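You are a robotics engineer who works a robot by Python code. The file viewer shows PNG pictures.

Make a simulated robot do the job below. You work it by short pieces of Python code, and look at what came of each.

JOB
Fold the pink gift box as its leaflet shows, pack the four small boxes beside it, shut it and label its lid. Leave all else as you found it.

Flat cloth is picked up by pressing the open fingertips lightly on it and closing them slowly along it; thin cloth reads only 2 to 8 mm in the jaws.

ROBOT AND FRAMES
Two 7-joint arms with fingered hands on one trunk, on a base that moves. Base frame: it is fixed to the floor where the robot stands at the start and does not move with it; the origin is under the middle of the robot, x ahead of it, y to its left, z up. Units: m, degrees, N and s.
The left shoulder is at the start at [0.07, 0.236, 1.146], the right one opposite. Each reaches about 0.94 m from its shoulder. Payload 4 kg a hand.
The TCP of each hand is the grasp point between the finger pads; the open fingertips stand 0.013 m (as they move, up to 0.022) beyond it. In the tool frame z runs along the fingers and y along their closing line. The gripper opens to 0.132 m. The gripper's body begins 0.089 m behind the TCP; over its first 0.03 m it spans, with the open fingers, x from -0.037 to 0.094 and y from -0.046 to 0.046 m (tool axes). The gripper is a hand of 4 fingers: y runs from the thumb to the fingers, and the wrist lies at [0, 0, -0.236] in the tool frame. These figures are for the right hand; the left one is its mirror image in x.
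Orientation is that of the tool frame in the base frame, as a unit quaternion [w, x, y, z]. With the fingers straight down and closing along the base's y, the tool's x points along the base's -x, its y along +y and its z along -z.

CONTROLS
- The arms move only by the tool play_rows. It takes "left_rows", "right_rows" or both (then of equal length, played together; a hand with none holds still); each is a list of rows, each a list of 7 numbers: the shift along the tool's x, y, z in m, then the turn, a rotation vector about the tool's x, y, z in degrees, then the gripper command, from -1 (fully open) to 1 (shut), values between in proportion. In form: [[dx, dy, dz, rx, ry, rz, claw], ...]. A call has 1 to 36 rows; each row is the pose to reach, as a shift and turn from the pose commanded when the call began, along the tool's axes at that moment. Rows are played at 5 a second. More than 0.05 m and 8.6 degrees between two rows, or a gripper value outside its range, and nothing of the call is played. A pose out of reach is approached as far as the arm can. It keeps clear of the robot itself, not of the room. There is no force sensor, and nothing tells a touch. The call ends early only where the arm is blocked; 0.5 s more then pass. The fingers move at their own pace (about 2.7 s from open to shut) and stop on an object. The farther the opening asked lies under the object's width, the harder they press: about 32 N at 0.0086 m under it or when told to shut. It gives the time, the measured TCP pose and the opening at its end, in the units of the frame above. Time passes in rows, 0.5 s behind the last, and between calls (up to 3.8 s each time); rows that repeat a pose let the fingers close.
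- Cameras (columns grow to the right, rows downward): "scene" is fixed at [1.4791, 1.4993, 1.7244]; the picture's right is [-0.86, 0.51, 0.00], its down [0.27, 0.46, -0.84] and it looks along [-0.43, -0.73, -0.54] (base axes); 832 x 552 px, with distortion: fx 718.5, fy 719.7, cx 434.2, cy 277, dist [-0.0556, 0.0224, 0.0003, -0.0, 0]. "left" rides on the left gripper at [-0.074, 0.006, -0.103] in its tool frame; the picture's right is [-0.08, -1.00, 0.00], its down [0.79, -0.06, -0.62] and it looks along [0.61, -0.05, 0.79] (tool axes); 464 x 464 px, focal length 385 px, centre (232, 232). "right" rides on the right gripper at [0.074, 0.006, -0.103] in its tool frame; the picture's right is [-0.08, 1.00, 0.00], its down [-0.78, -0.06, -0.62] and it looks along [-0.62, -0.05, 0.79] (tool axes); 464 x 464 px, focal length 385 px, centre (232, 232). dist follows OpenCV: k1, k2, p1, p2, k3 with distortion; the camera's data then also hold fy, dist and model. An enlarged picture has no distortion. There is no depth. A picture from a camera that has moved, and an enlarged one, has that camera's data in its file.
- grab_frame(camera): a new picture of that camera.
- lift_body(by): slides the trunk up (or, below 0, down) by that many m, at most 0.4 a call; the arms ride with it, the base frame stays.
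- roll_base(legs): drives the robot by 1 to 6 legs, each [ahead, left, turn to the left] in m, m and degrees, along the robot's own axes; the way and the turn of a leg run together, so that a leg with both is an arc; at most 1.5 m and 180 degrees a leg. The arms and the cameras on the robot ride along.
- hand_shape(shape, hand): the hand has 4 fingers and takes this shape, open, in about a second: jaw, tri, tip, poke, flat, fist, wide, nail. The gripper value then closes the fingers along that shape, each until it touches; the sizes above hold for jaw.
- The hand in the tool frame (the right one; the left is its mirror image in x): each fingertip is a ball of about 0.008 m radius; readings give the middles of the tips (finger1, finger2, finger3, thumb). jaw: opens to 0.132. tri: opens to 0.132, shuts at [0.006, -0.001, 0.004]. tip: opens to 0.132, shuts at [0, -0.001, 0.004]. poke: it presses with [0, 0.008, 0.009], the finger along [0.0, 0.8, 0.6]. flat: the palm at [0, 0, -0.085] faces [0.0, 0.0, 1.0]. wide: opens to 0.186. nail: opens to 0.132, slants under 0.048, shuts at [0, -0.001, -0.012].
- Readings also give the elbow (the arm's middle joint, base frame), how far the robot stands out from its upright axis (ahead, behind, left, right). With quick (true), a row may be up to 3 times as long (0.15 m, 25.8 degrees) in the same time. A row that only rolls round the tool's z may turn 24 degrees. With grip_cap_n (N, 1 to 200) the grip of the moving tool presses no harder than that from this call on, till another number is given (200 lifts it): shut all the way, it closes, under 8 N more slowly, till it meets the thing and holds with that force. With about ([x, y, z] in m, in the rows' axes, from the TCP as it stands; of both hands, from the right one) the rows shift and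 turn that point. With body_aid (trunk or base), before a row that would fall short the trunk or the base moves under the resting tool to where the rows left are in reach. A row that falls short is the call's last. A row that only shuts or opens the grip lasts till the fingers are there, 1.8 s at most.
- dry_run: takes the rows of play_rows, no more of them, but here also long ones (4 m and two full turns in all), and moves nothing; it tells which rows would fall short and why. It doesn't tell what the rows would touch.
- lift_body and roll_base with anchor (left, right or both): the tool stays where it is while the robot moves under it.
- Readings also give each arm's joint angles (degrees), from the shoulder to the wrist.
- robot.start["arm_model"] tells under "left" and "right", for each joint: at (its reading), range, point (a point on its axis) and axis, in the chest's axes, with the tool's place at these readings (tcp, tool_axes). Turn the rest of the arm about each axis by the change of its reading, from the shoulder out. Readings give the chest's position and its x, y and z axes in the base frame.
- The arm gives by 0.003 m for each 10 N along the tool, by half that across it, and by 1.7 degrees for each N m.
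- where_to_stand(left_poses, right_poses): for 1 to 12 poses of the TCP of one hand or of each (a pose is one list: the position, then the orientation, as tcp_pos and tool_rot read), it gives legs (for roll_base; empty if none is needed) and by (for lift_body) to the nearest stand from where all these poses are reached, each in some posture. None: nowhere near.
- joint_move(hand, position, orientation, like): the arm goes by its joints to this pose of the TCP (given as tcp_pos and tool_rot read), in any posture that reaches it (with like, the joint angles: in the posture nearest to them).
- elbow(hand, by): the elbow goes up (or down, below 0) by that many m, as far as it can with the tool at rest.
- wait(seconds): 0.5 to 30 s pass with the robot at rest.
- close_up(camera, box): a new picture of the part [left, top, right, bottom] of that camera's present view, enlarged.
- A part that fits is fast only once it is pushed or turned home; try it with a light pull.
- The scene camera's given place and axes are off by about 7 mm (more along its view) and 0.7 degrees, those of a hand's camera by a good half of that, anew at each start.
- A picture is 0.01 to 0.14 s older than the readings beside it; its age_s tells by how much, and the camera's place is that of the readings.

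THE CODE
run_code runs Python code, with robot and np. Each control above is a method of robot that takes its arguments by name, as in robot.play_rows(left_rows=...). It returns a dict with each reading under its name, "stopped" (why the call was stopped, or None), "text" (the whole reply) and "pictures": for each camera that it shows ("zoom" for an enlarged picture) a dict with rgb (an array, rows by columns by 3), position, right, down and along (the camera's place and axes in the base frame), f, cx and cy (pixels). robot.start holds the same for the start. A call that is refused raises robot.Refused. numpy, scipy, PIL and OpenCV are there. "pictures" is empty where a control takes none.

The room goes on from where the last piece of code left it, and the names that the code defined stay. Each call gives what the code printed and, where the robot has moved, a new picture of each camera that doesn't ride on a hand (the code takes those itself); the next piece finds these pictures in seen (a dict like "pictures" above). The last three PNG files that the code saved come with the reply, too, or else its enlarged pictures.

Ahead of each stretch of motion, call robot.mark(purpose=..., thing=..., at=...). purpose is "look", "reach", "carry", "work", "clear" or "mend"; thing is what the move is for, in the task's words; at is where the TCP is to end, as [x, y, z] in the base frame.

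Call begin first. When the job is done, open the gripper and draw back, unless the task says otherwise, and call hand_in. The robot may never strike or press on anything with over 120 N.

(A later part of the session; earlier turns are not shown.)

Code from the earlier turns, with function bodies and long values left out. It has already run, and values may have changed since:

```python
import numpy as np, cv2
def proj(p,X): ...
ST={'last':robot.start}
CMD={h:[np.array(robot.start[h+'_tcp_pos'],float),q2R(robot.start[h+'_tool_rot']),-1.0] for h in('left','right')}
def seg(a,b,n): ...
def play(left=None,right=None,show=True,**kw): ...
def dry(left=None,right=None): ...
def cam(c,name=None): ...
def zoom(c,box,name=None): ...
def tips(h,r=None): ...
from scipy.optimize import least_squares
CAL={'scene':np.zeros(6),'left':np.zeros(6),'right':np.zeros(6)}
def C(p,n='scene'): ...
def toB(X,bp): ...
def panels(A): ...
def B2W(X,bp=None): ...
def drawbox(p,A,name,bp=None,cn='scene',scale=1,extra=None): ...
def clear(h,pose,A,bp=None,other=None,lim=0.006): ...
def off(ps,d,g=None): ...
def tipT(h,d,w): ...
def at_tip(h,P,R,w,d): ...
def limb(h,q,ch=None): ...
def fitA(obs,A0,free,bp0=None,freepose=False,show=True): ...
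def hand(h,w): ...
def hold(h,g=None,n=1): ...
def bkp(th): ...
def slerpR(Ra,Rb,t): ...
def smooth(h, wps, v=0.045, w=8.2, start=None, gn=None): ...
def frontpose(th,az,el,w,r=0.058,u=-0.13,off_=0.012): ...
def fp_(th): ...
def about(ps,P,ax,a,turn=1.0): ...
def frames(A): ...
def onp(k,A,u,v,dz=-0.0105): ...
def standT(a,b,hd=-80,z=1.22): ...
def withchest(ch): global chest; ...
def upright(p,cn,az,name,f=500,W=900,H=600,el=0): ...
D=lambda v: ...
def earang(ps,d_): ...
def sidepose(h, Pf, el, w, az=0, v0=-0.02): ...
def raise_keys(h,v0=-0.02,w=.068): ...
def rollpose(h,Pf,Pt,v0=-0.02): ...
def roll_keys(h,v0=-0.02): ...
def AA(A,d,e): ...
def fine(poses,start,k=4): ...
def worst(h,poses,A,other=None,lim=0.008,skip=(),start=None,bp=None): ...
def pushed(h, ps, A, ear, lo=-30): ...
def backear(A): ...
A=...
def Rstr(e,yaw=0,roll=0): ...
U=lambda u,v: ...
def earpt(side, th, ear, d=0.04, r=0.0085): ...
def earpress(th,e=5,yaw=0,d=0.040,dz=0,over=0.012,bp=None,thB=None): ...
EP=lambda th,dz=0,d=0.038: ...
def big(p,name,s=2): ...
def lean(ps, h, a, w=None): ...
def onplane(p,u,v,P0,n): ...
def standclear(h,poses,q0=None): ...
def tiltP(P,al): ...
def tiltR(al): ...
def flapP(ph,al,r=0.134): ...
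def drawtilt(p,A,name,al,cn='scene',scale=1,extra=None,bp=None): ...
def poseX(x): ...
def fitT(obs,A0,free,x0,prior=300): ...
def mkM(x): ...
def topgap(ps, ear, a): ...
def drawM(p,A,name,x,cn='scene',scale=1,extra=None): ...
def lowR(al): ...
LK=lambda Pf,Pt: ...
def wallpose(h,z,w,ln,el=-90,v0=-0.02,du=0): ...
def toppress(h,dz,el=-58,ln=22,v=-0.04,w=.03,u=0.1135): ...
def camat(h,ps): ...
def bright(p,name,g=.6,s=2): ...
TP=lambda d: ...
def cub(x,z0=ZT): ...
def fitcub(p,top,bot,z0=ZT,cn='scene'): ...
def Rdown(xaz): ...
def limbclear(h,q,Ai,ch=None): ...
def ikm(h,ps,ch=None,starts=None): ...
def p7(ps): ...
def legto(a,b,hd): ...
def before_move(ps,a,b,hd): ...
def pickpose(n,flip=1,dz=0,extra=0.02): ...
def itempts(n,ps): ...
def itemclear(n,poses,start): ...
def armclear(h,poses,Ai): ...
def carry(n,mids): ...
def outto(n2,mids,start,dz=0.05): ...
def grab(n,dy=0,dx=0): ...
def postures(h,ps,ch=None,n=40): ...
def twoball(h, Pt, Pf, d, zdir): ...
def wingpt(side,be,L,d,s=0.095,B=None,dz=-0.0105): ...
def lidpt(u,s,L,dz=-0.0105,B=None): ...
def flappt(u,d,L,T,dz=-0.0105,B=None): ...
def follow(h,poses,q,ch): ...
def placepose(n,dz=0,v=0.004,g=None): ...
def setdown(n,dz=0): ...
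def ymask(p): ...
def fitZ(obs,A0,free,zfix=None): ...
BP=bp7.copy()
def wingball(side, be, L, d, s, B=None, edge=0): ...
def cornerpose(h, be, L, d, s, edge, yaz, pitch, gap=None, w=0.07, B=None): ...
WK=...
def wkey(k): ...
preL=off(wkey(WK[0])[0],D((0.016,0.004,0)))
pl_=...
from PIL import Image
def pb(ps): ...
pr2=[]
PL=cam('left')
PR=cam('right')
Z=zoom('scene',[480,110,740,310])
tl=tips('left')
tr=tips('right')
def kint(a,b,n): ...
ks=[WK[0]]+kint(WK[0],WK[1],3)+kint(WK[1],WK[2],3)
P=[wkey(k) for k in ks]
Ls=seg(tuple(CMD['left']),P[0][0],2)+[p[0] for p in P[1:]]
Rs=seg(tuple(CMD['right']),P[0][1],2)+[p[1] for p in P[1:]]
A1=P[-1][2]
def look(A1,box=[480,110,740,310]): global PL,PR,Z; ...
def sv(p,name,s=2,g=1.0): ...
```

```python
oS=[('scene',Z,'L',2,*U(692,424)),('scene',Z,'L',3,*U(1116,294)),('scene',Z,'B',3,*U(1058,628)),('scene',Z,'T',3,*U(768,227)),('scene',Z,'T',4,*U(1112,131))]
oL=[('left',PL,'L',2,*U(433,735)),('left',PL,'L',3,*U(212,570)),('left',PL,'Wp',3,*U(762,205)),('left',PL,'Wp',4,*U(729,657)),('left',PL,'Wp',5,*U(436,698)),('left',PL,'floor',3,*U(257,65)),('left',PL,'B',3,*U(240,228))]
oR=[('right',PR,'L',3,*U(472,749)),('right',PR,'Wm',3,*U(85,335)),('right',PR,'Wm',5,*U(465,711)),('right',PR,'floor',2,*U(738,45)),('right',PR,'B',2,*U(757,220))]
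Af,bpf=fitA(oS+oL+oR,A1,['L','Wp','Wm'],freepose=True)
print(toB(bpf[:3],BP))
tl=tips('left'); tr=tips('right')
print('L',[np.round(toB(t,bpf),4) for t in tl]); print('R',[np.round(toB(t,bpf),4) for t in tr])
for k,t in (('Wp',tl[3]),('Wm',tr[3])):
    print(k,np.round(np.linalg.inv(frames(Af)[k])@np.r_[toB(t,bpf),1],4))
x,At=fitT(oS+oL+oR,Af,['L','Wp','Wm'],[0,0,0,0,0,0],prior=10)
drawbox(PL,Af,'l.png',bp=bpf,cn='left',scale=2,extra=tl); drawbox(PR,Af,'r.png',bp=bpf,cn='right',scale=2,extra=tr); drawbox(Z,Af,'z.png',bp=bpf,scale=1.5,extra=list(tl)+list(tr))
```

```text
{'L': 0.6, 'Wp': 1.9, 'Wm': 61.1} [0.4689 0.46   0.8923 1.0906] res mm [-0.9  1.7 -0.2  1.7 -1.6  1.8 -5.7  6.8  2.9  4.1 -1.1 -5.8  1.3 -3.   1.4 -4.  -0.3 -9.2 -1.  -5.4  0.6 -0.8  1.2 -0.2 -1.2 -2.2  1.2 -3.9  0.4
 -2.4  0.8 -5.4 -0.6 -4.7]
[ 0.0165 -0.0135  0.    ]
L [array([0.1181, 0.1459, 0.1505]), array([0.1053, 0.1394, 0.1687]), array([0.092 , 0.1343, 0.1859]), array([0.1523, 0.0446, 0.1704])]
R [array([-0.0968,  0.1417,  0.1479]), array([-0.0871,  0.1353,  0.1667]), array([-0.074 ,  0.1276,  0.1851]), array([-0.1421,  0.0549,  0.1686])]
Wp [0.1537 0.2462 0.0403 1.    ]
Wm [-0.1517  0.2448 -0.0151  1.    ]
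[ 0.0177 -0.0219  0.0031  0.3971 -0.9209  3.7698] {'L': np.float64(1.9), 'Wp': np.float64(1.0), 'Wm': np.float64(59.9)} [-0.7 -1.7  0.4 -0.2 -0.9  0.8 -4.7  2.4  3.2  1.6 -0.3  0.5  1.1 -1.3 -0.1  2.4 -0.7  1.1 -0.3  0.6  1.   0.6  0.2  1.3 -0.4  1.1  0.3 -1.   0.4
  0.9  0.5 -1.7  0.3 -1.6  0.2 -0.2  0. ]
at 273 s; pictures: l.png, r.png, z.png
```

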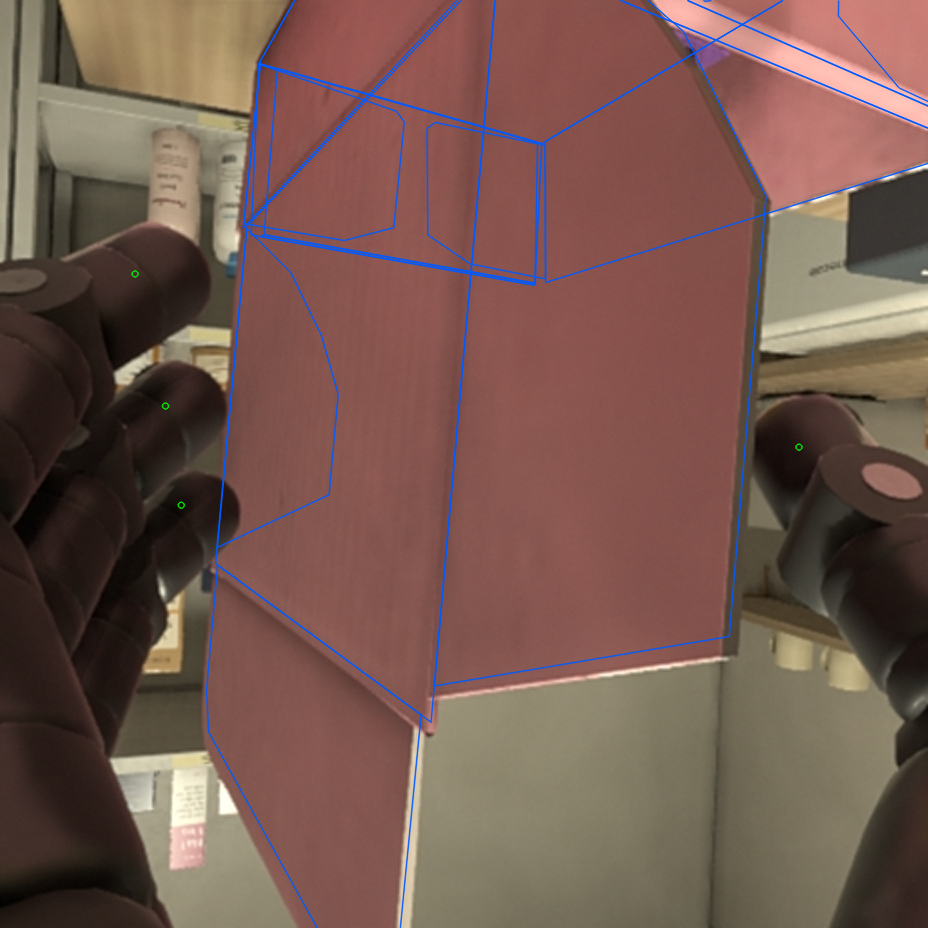

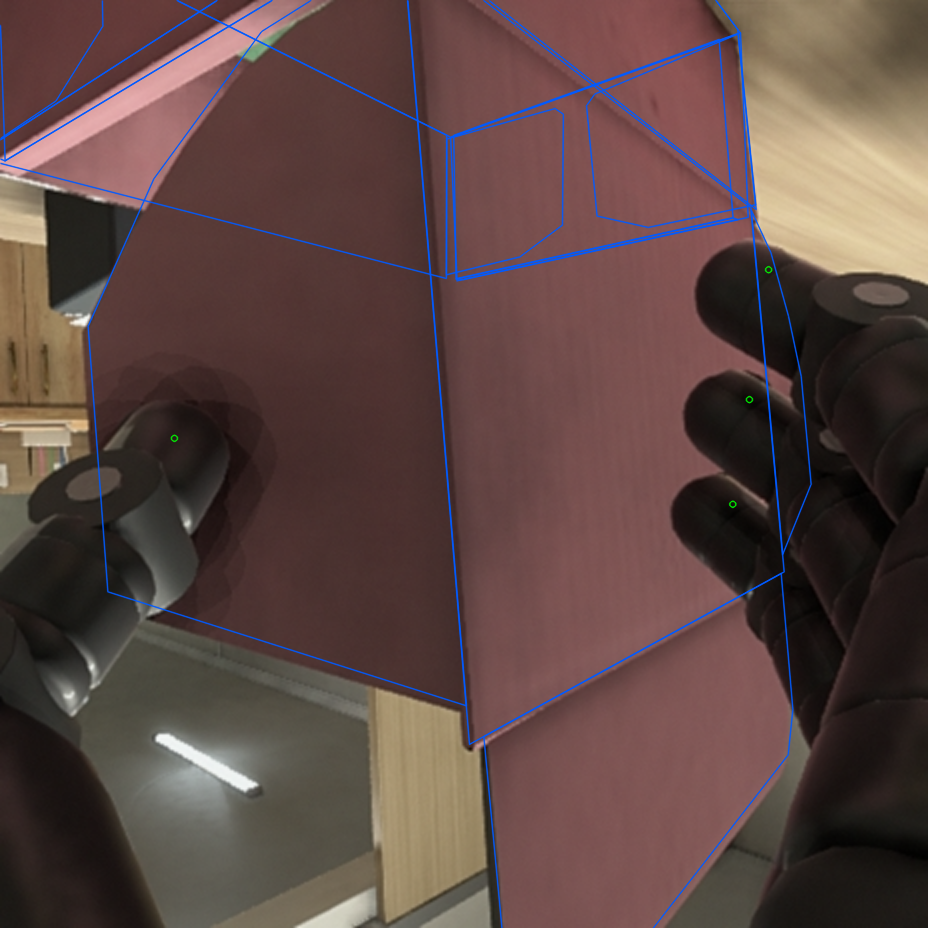

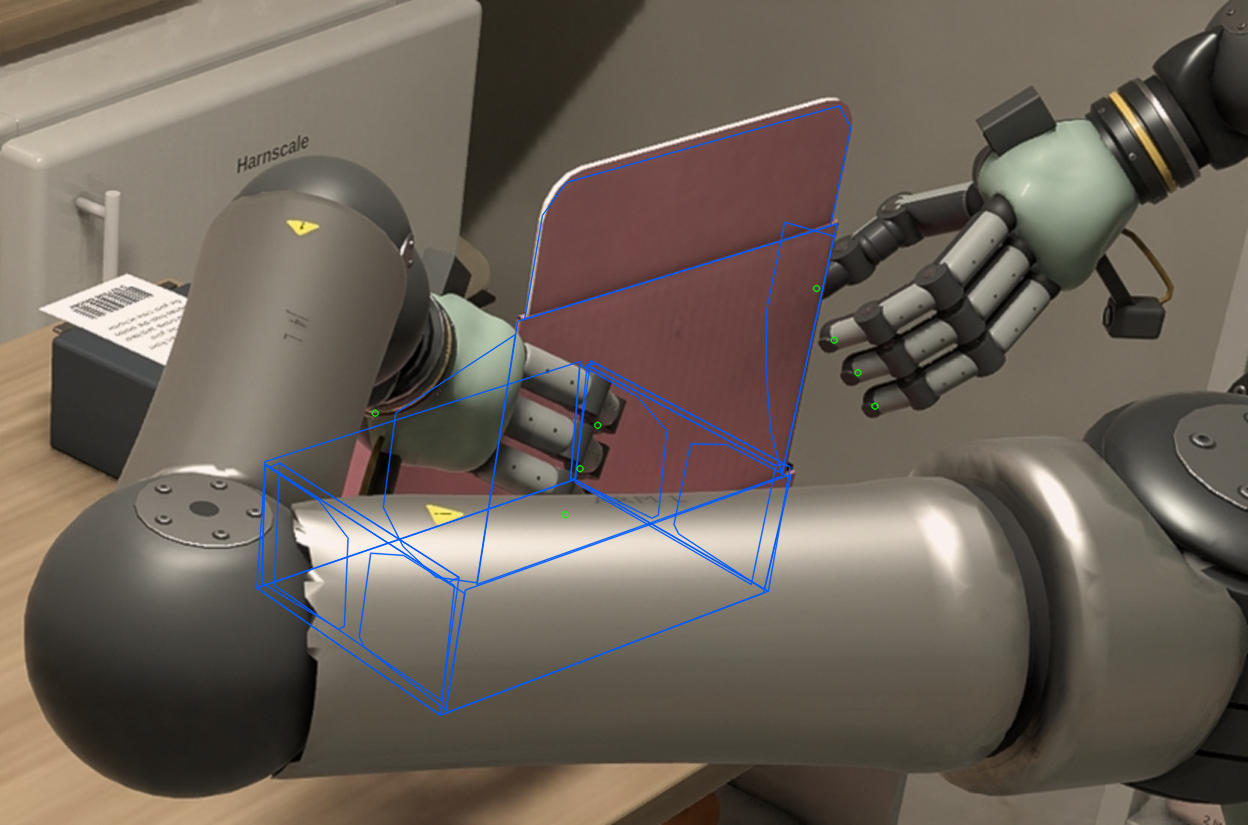

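```python
BP_old=BP.copy(); BP=np.array([0.4692,0.4598,0.8923,1.0])
A=dict(A,L=1.2,Wp=1.3,Wm=60.5)
cl=tuple(CMD['left']); cr=tuple(CMD['right'])
print(clear('right',cr,A,lim=0.015)); print(clear('left',cl,A,lim=0.02))
print(pb(cl)); print(pb(cr))
# per-hand fits with height free
def fitH(obs,A0,free,w=(100,100,100,0.3),show=True):
    def f(x):
        A_=dict(A0);A_.update(zip(free,x[4:]));bp=np.array(x[:4]); Pn=panels(A_)
        return np.r_[np.concatenate([(proj(C(p,cn),B2W(Pn[k][i],bp))-[u,v])/p['f']*np.linalg.norm(p['position']-B2W(Pn[k][i],bp))*1000 for cn,p,k,i,u,v in obs]),(bp-BP)*w]
    s=least_squares(f,list(BP)+[A0.get(k,0) for k in free],x_scale=[.001,.001,.001,1]+[1]*len(free)); A_=dict(A0);A_.update(zip(free,np.round(s.x[4:],1))); bp=s.x[:4]
    if show: print({k:float(A_[k]) for k in free},np.round(bp,4),'d',np.round(toB(bp[:3],BP)*1000,1),'res',np.round(s.fun,1))
    return A_,bp
AL,bpL=fitH(oL,A,['L','Wp']); AR,bpR=fitH(oR,A,['L','Wm']); AS,bpS=fitH(oS,A,['L'])
for k,h,A_,bp_ in (('Wp','left',AL,bpL),('Wm','right',AR,bpR)):
    t=tips(h)[3]; print(k,np.round(np.linalg.inv(frames(A_)[k])@np.r_[toB(t,bp_),1],4), 'edge',np.round(toB(B2W(panels(A_)[k][3:5].mean(0),bp_),BP),4),'model',np.round(panels(A)[k][3:5].mean(0),4))
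print(tipT('left','t',0.088),ST['last']['left_fingertips'],tipT('right','t',0.080),ST['last']['right_fingertips'])
```

```text
['thtip/Wm 7']
['th/Wp 10']
p=[0.1298 0.0939 0.1725] y=[-0.44  0.9  -0.02] z=[-0.71 -0.36 -0.61] w=0.088
p=[-0.1169  0.0977  0.1728] y=[ 0.56  0.83 -0.02] z=[ 0.65 -0.45 -0.61] w=0.080
{'L': 0.7, 'Wp': -0.1} [0.4705 0.4607 0.8943 0.791 ] d [1.3 0.9 2. ] res [-0.   0.1  0.1 -0.8  0.4 -0.3 -0.3  0.1  0.   0.2 -0.3 -0.2  0.1  1.   0.1  0.1  0.2 -0.1]
{'L': 1.5, 'Wm': 55.3} [0.4734 0.4585 0.8953 1.0354] d [ 4.2 -1.4  3. ] res [-0.4 -0.   0.  -0.   0.4  0.2  0.7  0.1 -0.7 -0.3  0.4 -0.1  0.3  0. ]
{'L': 1.9} [0.4691 0.4626 0.8947 2.1775] d [-0.1  2.8  2.4] res [ 1.9 -0.5 -0.5 -1.9  0.3 -0.5 -3.3  3.1  1.6 -0.1 -0.   0.3  0.2  0.4]
Wp [0.1504 0.2442 0.042  1.    ] edge [0.1776 0.0871 0.1702] model [0.176  0.0843 0.1683]
Wm [-0.1535  0.2423 -0.0157  1.    ] edge [-0.1423  0.0277  0.1733] model [-0.1412  0.0263  0.1707]
[ 0.     -0.0535  0.004 ] [[-0.0232, 0.052, 0.0048], [0.0, 0.0515, 0.0051], [0.0223, 0.0525, 0.0058], [-0.0002, -0.0543, 0.0042]] [ 0.     -0.0495  0.004 ] [[0.0225, 0.0477, 0.0067], [0.0005, 0.0475, 0.0046], [-0.0233, 0.0482, 0.0054], [0.0005, -0.0499, 0.0038]]
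at 273 s; pictures: none, as the robot has not moved
```

```python
A=dict(A,L=1.0,Wp=0.3,Wm=53)
e0=panels(A)['Wp'][3:5].mean(0); print(e0)
RL=cornerpose('left',0,1,0.0685,0.092,80,120,38,None,0.088,86.5)[1]
def thL(P,R=None,w=0.088): return at_tip('left',B2W(P),RL if R is None else R,w,'t')
Ls=smooth('left',[thL((0.188,0.052,0.171)),thL((0.198,0.070,0.171)),thL((0.192,0.089,0.171))],v=0.025)
print(len(Ls),worst('left',Ls,A,lim=0.012)); dry(Ls)
robot.mark(purpose='mend',thing="the lid's far wing",at=[float(x) for x in Ls[-1][0]])
r=play(Ls)
look(A); sv(PL,'l2.png',2,0.7)
```

```text
[0.176  0.0858 0.1683]
4 {'thtip/Wp': (8.0, 3.0)}
every row is in reach
left fingertips at the last pose, as now bent (base frame): [[0.618, 0.65, 1.042], [0.606, 0.644, 1.061], [0.593, 0.637, 1.079], [0.661, 0.553, 1.064]]
t=274.5 stopped=None
 left p=[0.6364 0.6004 1.0676] err=[1.6 0.7 3.4] 0.2deg w=0.0864 j=[100.8, 83.4, -94.7, 134.7, -40.1, 10.4, -3.6] el=[1.0296, 0.9554, 1.2383]
 right p=[0.3511 0.5561 1.0637] err=[ 0.5  0.6 -1.4] 0.2deg w=0.0801 j=[121.1, 70.0, -119.7, 134.5, -30.8, -2.3, 9.5] el=[-0.0949, 0.8433, 1.2867]
L [array([0.1528, 0.1873, 0.1524]), array([0.1404, 0.1802, 0.1707]), array([0.1275, 0.1744, 0.188 ]), array([0.194 , 0.089 , 0.1742])]
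R [array([-0.0969,  0.1423,  0.1486]), array([-0.0872,  0.1359,  0.1674]), array([-0.0741,  0.1283,  0.1858]), array([-0.1402,  0.0561,  0.1698])]
at 274 s; pictures: scene, r.png, z.png, l2.png
```

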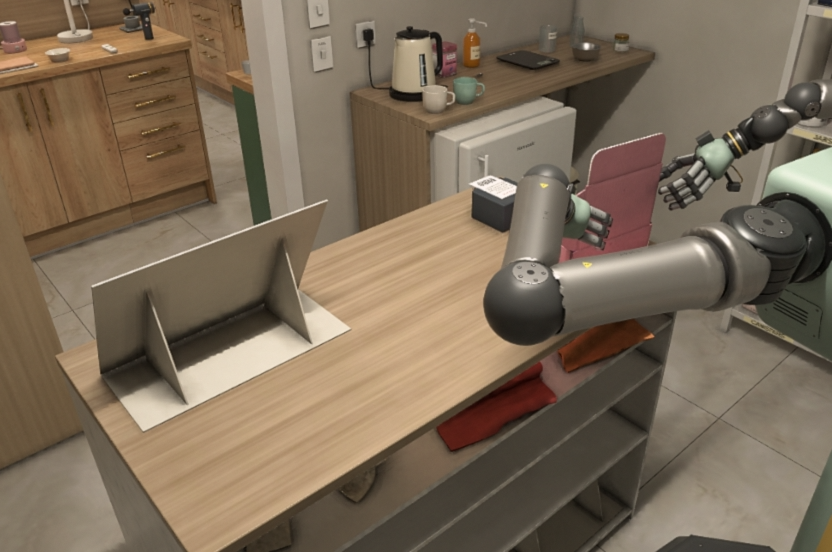

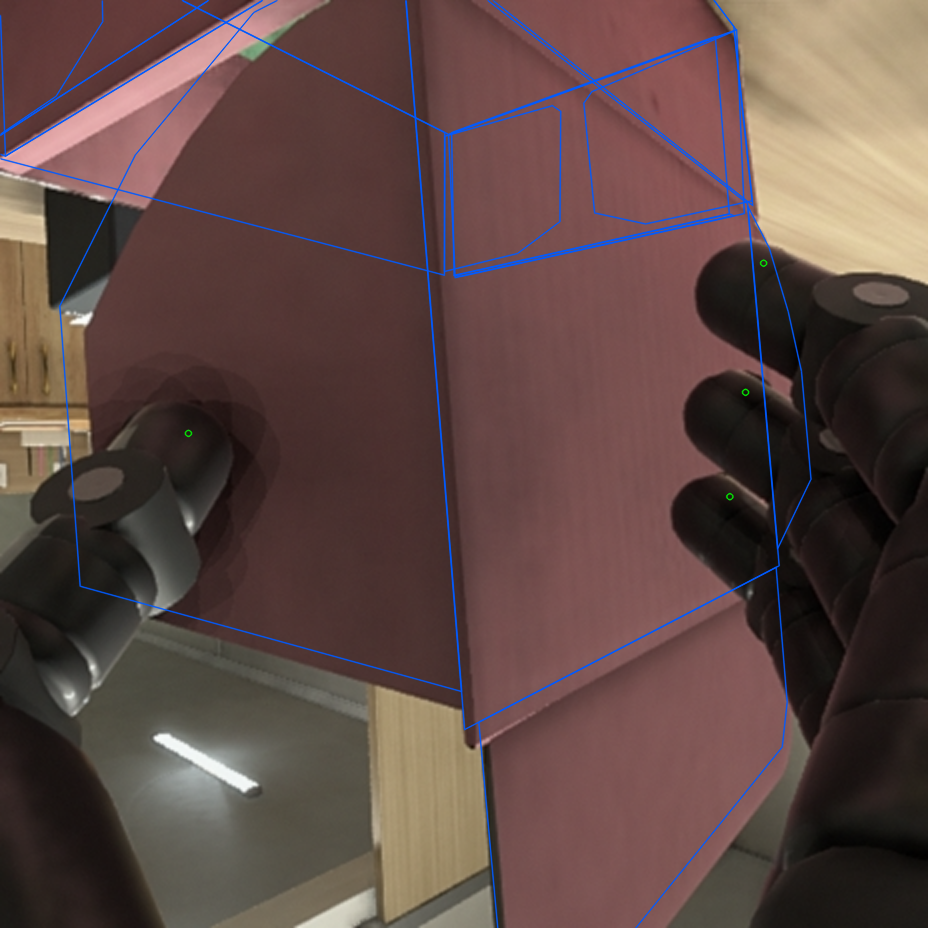

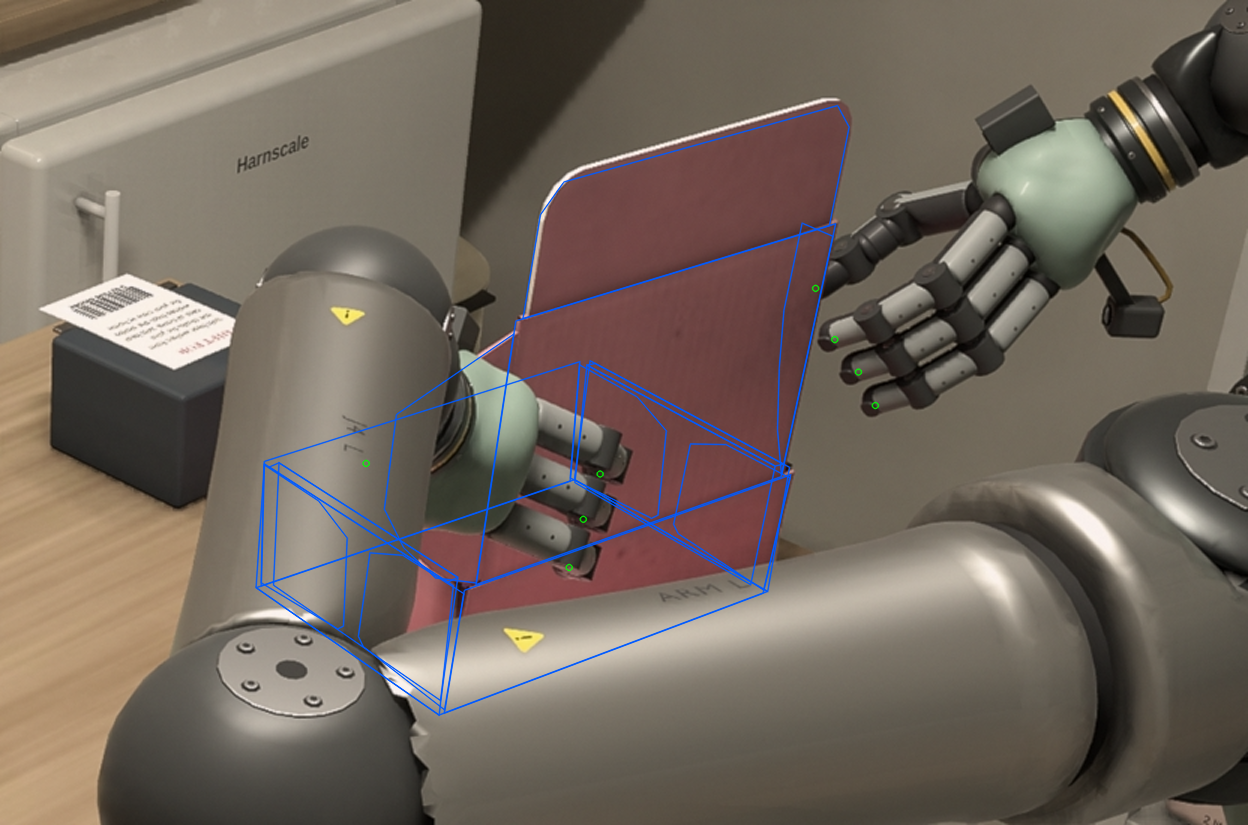

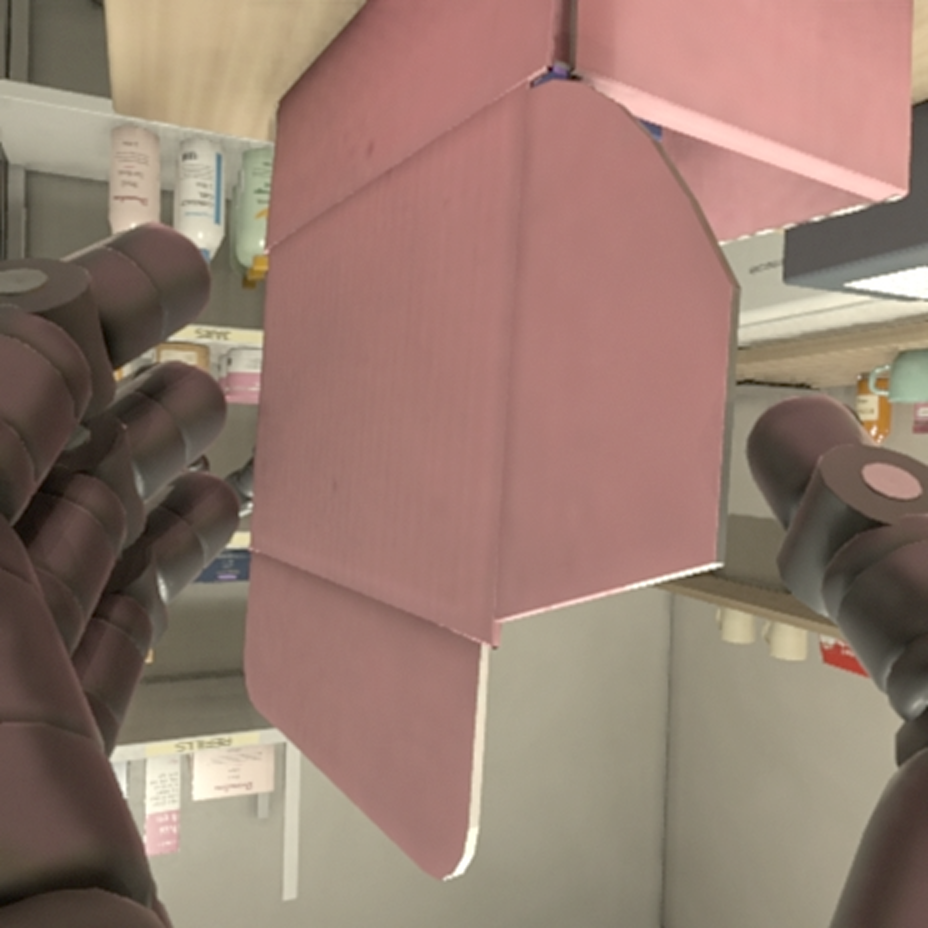

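```python
oL2=[('left',PL,'L',2,*U(497,646)),('left',PL,'L',3,*U(252,552)),('left',PL,'Wp',3,*U(735,290)),('left',PL,'Wp',4,*U(718,566)),('left',PL,'Wp',5,*U(499,623)),('left',PL,'floor',3,*U(279,103)),('left',PL,'B',3,*U(268,248)),('left',PL,'T',3,*U(449,877))]
AL,bpL=fitH(oL2,A,['L','Wp'])
t=tips('left')[3]; print(np.round(np.linalg.inv(frames(AL)['Wp'])@np.r_[toB(t,bpL),1],4),'edge',np.round(toB(B2W(panels(AL)['Wp'][3:5].mean(0),bpL),BP),4), 'thumb',toB(t,BP))
pc=C(PL,'left'); print(toB(pc['position'],BP), (proj(pc,t)+.5)*2-.5, np.linalg.norm(pc['position']-t), 385*2*0.008/np.linalg.norm(pc['position']-t))
print(CAL)
zz=zoom('left',[340,170,450,280]); drawbox(zz,AL,'z.png',bp=bpL,cn='left',scale=2,extra=[t])
```

```text
{'L': 1.4, 'Wp': -0.2} [0.4727 0.4612 0.8937 1.2989] d [3.6 1.3 1.4] res [ 0.4  1.2  0.3 -2.3  0.2 -0.3 -0.1  0.1  0.3  0.2 -0.2  0.  -0.3  1.1 -0.6  0.   0.4  0.1  0.1  0.1]
[ 0.1909  0.2505 -0.0006  1.    ] edge [0.1791 0.088  0.1697] thumb [0.194  0.089  0.1742]
[0.2743 0.2065 0.1756] [794.5602 452.6377] 0.1423763354339488 43.26561700878828
{'scene': array([ 0.0022,  0.003 ,  0.0008,  0.0006, -0.003 ,  0.006 ]), 'left': array([-0.0026, -0.0002,  0.0022, -0.0012, -0.0029,  0.0012]), 'right': array([0., 0., 0., 0., 0., 0.])}
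at 274 s; pictures: z.png
```

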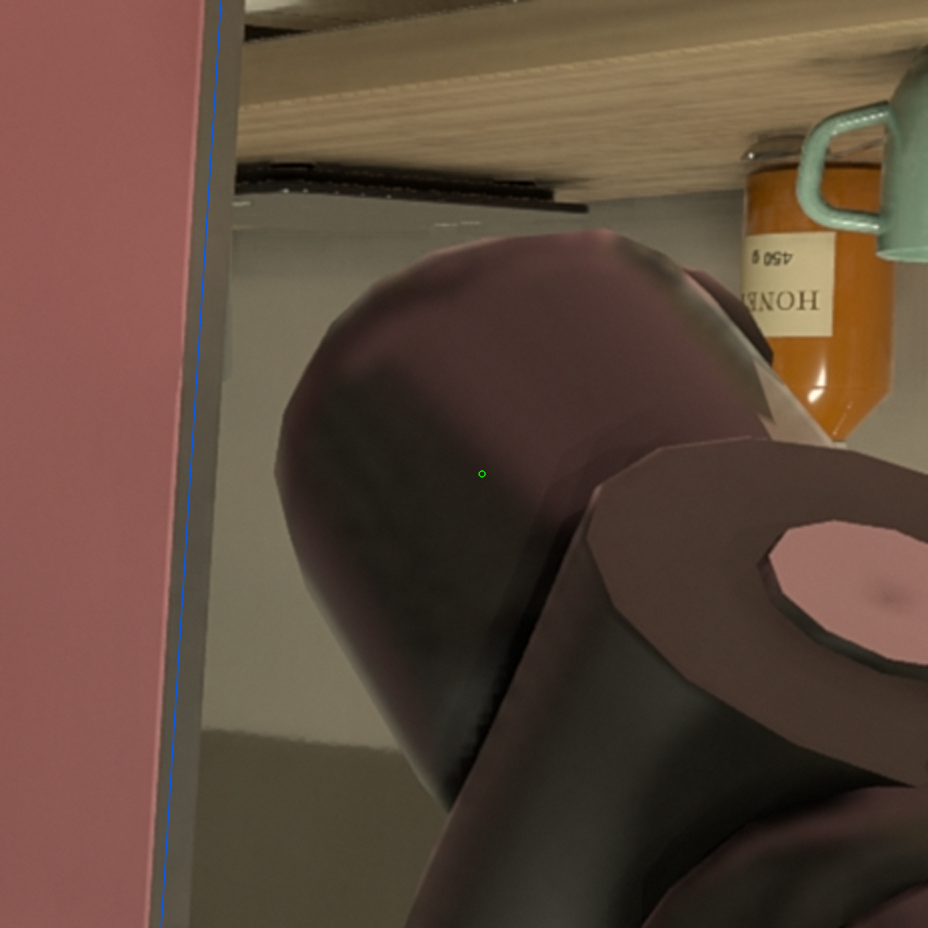

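```python
OL=np.array([0.0011,0.0026,0]); OR=np.array([0.0,0.0,0])
def wkey2(k):
    bp_,bm,L,dl,edge,yaz,gap,dr=k; B=86.5+min(3,max(0,L-1)/12)
    l=cornerpose('left',bp_,L,dl,0.094+L*0.00022,edge,yaz,38,gap,0.088,B); r_=cornerpose('right',bm,L,dr,0.094+L*0.00022,0,yaz+3.8*max(0,(85-bm)/32),38,gap,0.080,B)
    return off(l,D(OL)),off(r_,D(OR)),dict(A,Wp=bp_,Wm=bm,L=L,B=B)
def kint2(a,b,n):
    return [tuple(None if (x is None or y is None) else x+(y-x)*t for x,y in zip(a,b)) for t in np.arange(1,n+1)/n]
k0=(0,58,1,0.0665,78,120,None,0.044); k1=(4,72,1,0.0665,74,120,None,0.042); k2=(18,82,1,0.0665,60,120,None,0.041)
ks=[k0]+kint2(k0,k1,2)+kint2(k1,k2,3); P=[wkey2(k) for k in ks]
Ls=seg(tuple(CMD['left']),P[0][0],2)+[p[0] for p in P[1:]]; Rs=seg(tuple(CMD['right']),P[0][1],2)+[p[1] for p in P[1:]]
def thumbB(h,ps): return np.round(toB(ps[0]+ps[1]@tipT(h,'t',(1-ps[2])*.066),BP),4)
print(thumbB('left',CMD['left']),thumbB('right',CMD['right']))
for a,b in zip(Ls,Rs): print(thumbB('left',a),thumbB('right',b))
dry(Ls,Rs)
robot.mark(purpose='work',thing="fold the lid's wings in",at=[float(x) for x in Ls[-1][0]])
r=play(Ls,Rs); A1=P[-1][2]; look(A1)
```

```text
[0.192 0.089 0.171] [-0.1419  0.0548  0.1711]
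[0.1877 0.0904 0.1712] [-0.1404  0.0545  0.172 ]
[0.1834 0.0917 0.1714] [-0.1389  0.0541  0.1729]
[0.1834 0.0894 0.1715] [-0.1343  0.0514  0.173 ]
[0.1833 0.0871 0.1716] [-0.1295  0.0494  0.1731]
[0.1828 0.0817 0.1718] [-0.1272  0.0485  0.1731]
[0.1819 0.0764 0.172 ] [-0.1249  0.0477  0.1732]
[0.1805 0.0711 0.1723] [-0.1226  0.0471  0.1732]
every row is in reach
left fingertips at the last pose, as now bent (base frame): [[0.606, 0.632, 1.044], [0.594, 0.626, 1.062], [0.582, 0.619, 1.08], [0.649, 0.535, 1.065]]
right fingertips at the last pose, as now bent (base frame): [[0.384, 0.596, 1.043], [0.395, 0.59, 1.061], [0.408, 0.584, 1.08], [0.347, 0.506, 1.065]]
t=276.5 stopped=None
 left p=[0.626  0.5822 1.066 ] err=[2.5 0.6 0.5] 0.2deg w=0.0875 j=[99.7, 79.4, -94.3, 132.3, -39.4, 9.0, -2.8] el=[1.0251, 0.9313, 1.2382]
 right p=[0.3675 0.5502 1.0665] err=[ 0.2  0.7 -0. ] 0.5deg w=0.0801 j=[119.7, 66.7, -118.7, 132.4, -29.2, -0.8, 8.0] el=[-0.0828, 0.8279, 1.2932]
L [array([0.1422, 0.1692, 0.1508]), array([0.1298, 0.1622, 0.1691]), array([0.1169, 0.1565, 0.1865]), array([0.184 , 0.0719, 0.1731])]
R [array([-0.0831,  0.1368,  0.1508]), array([-0.073 ,  0.1311,  0.1696]), array([-0.0594,  0.1245,  0.1881]), array([-0.1217,  0.049 ,  0.1735])]
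at 277 s; pictures: scene, l.png, r.png, z.png
```

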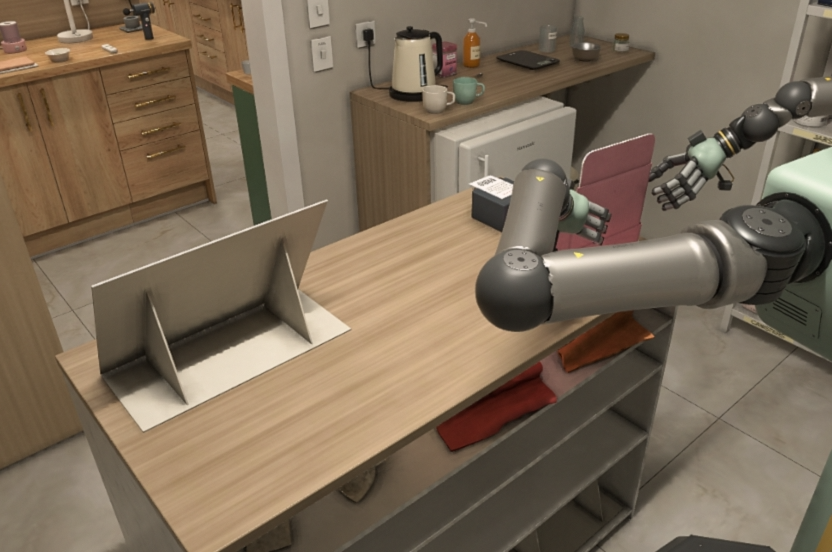

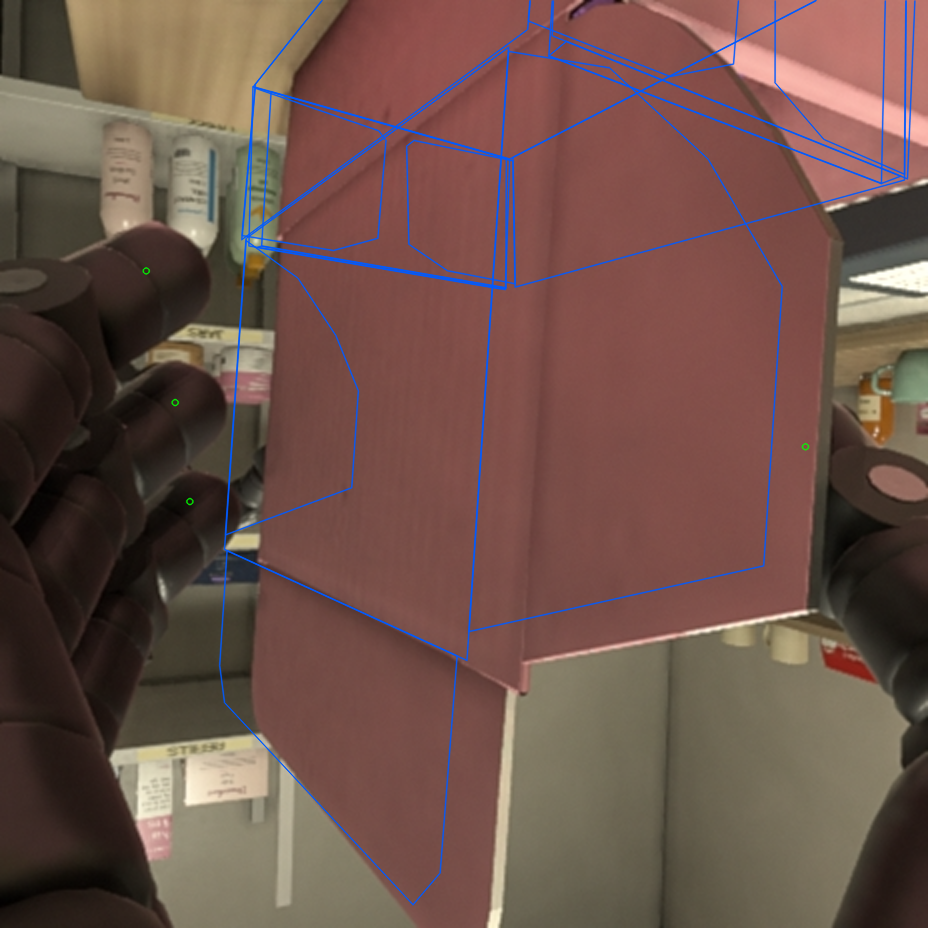

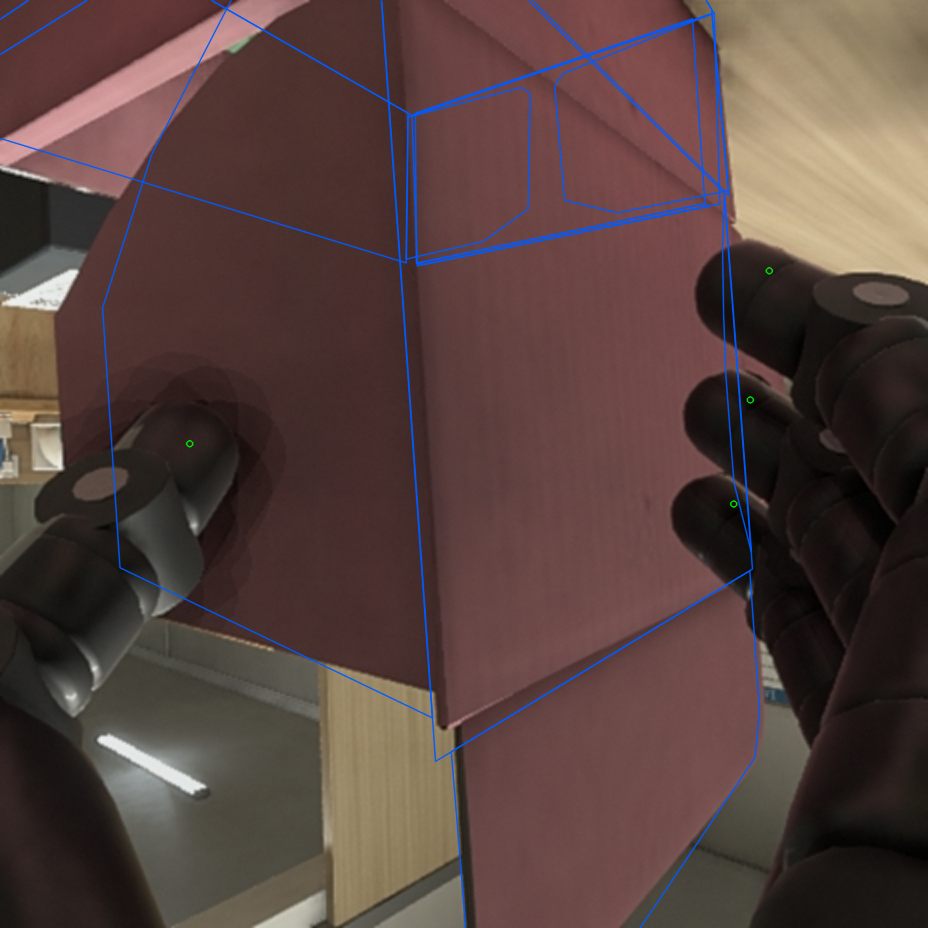

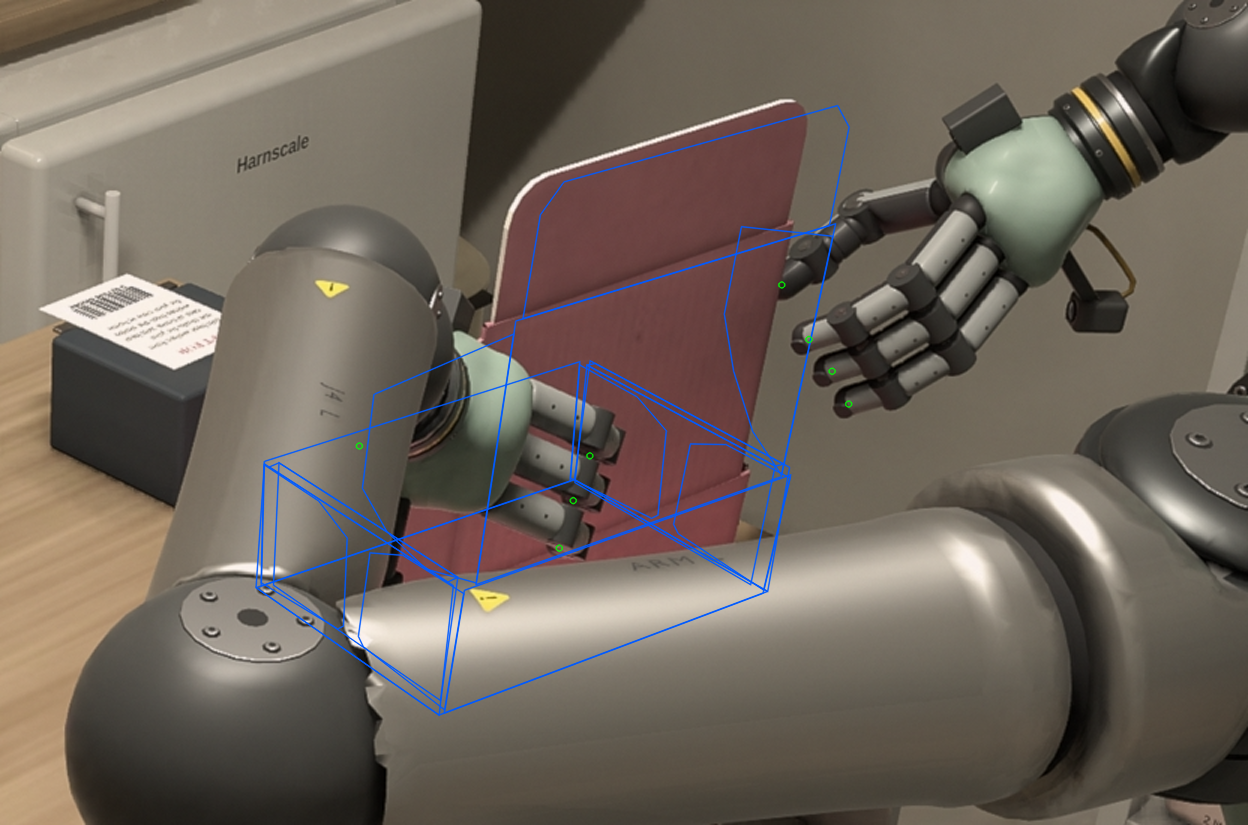

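```python
sv(PL,'l.png',2,0.7); sv(PR,'r.png',2,0.6); sv(Z,'z.png',2,0.8)
```

```text
at 277 s; pictures: l.png, r.png, z.png
```

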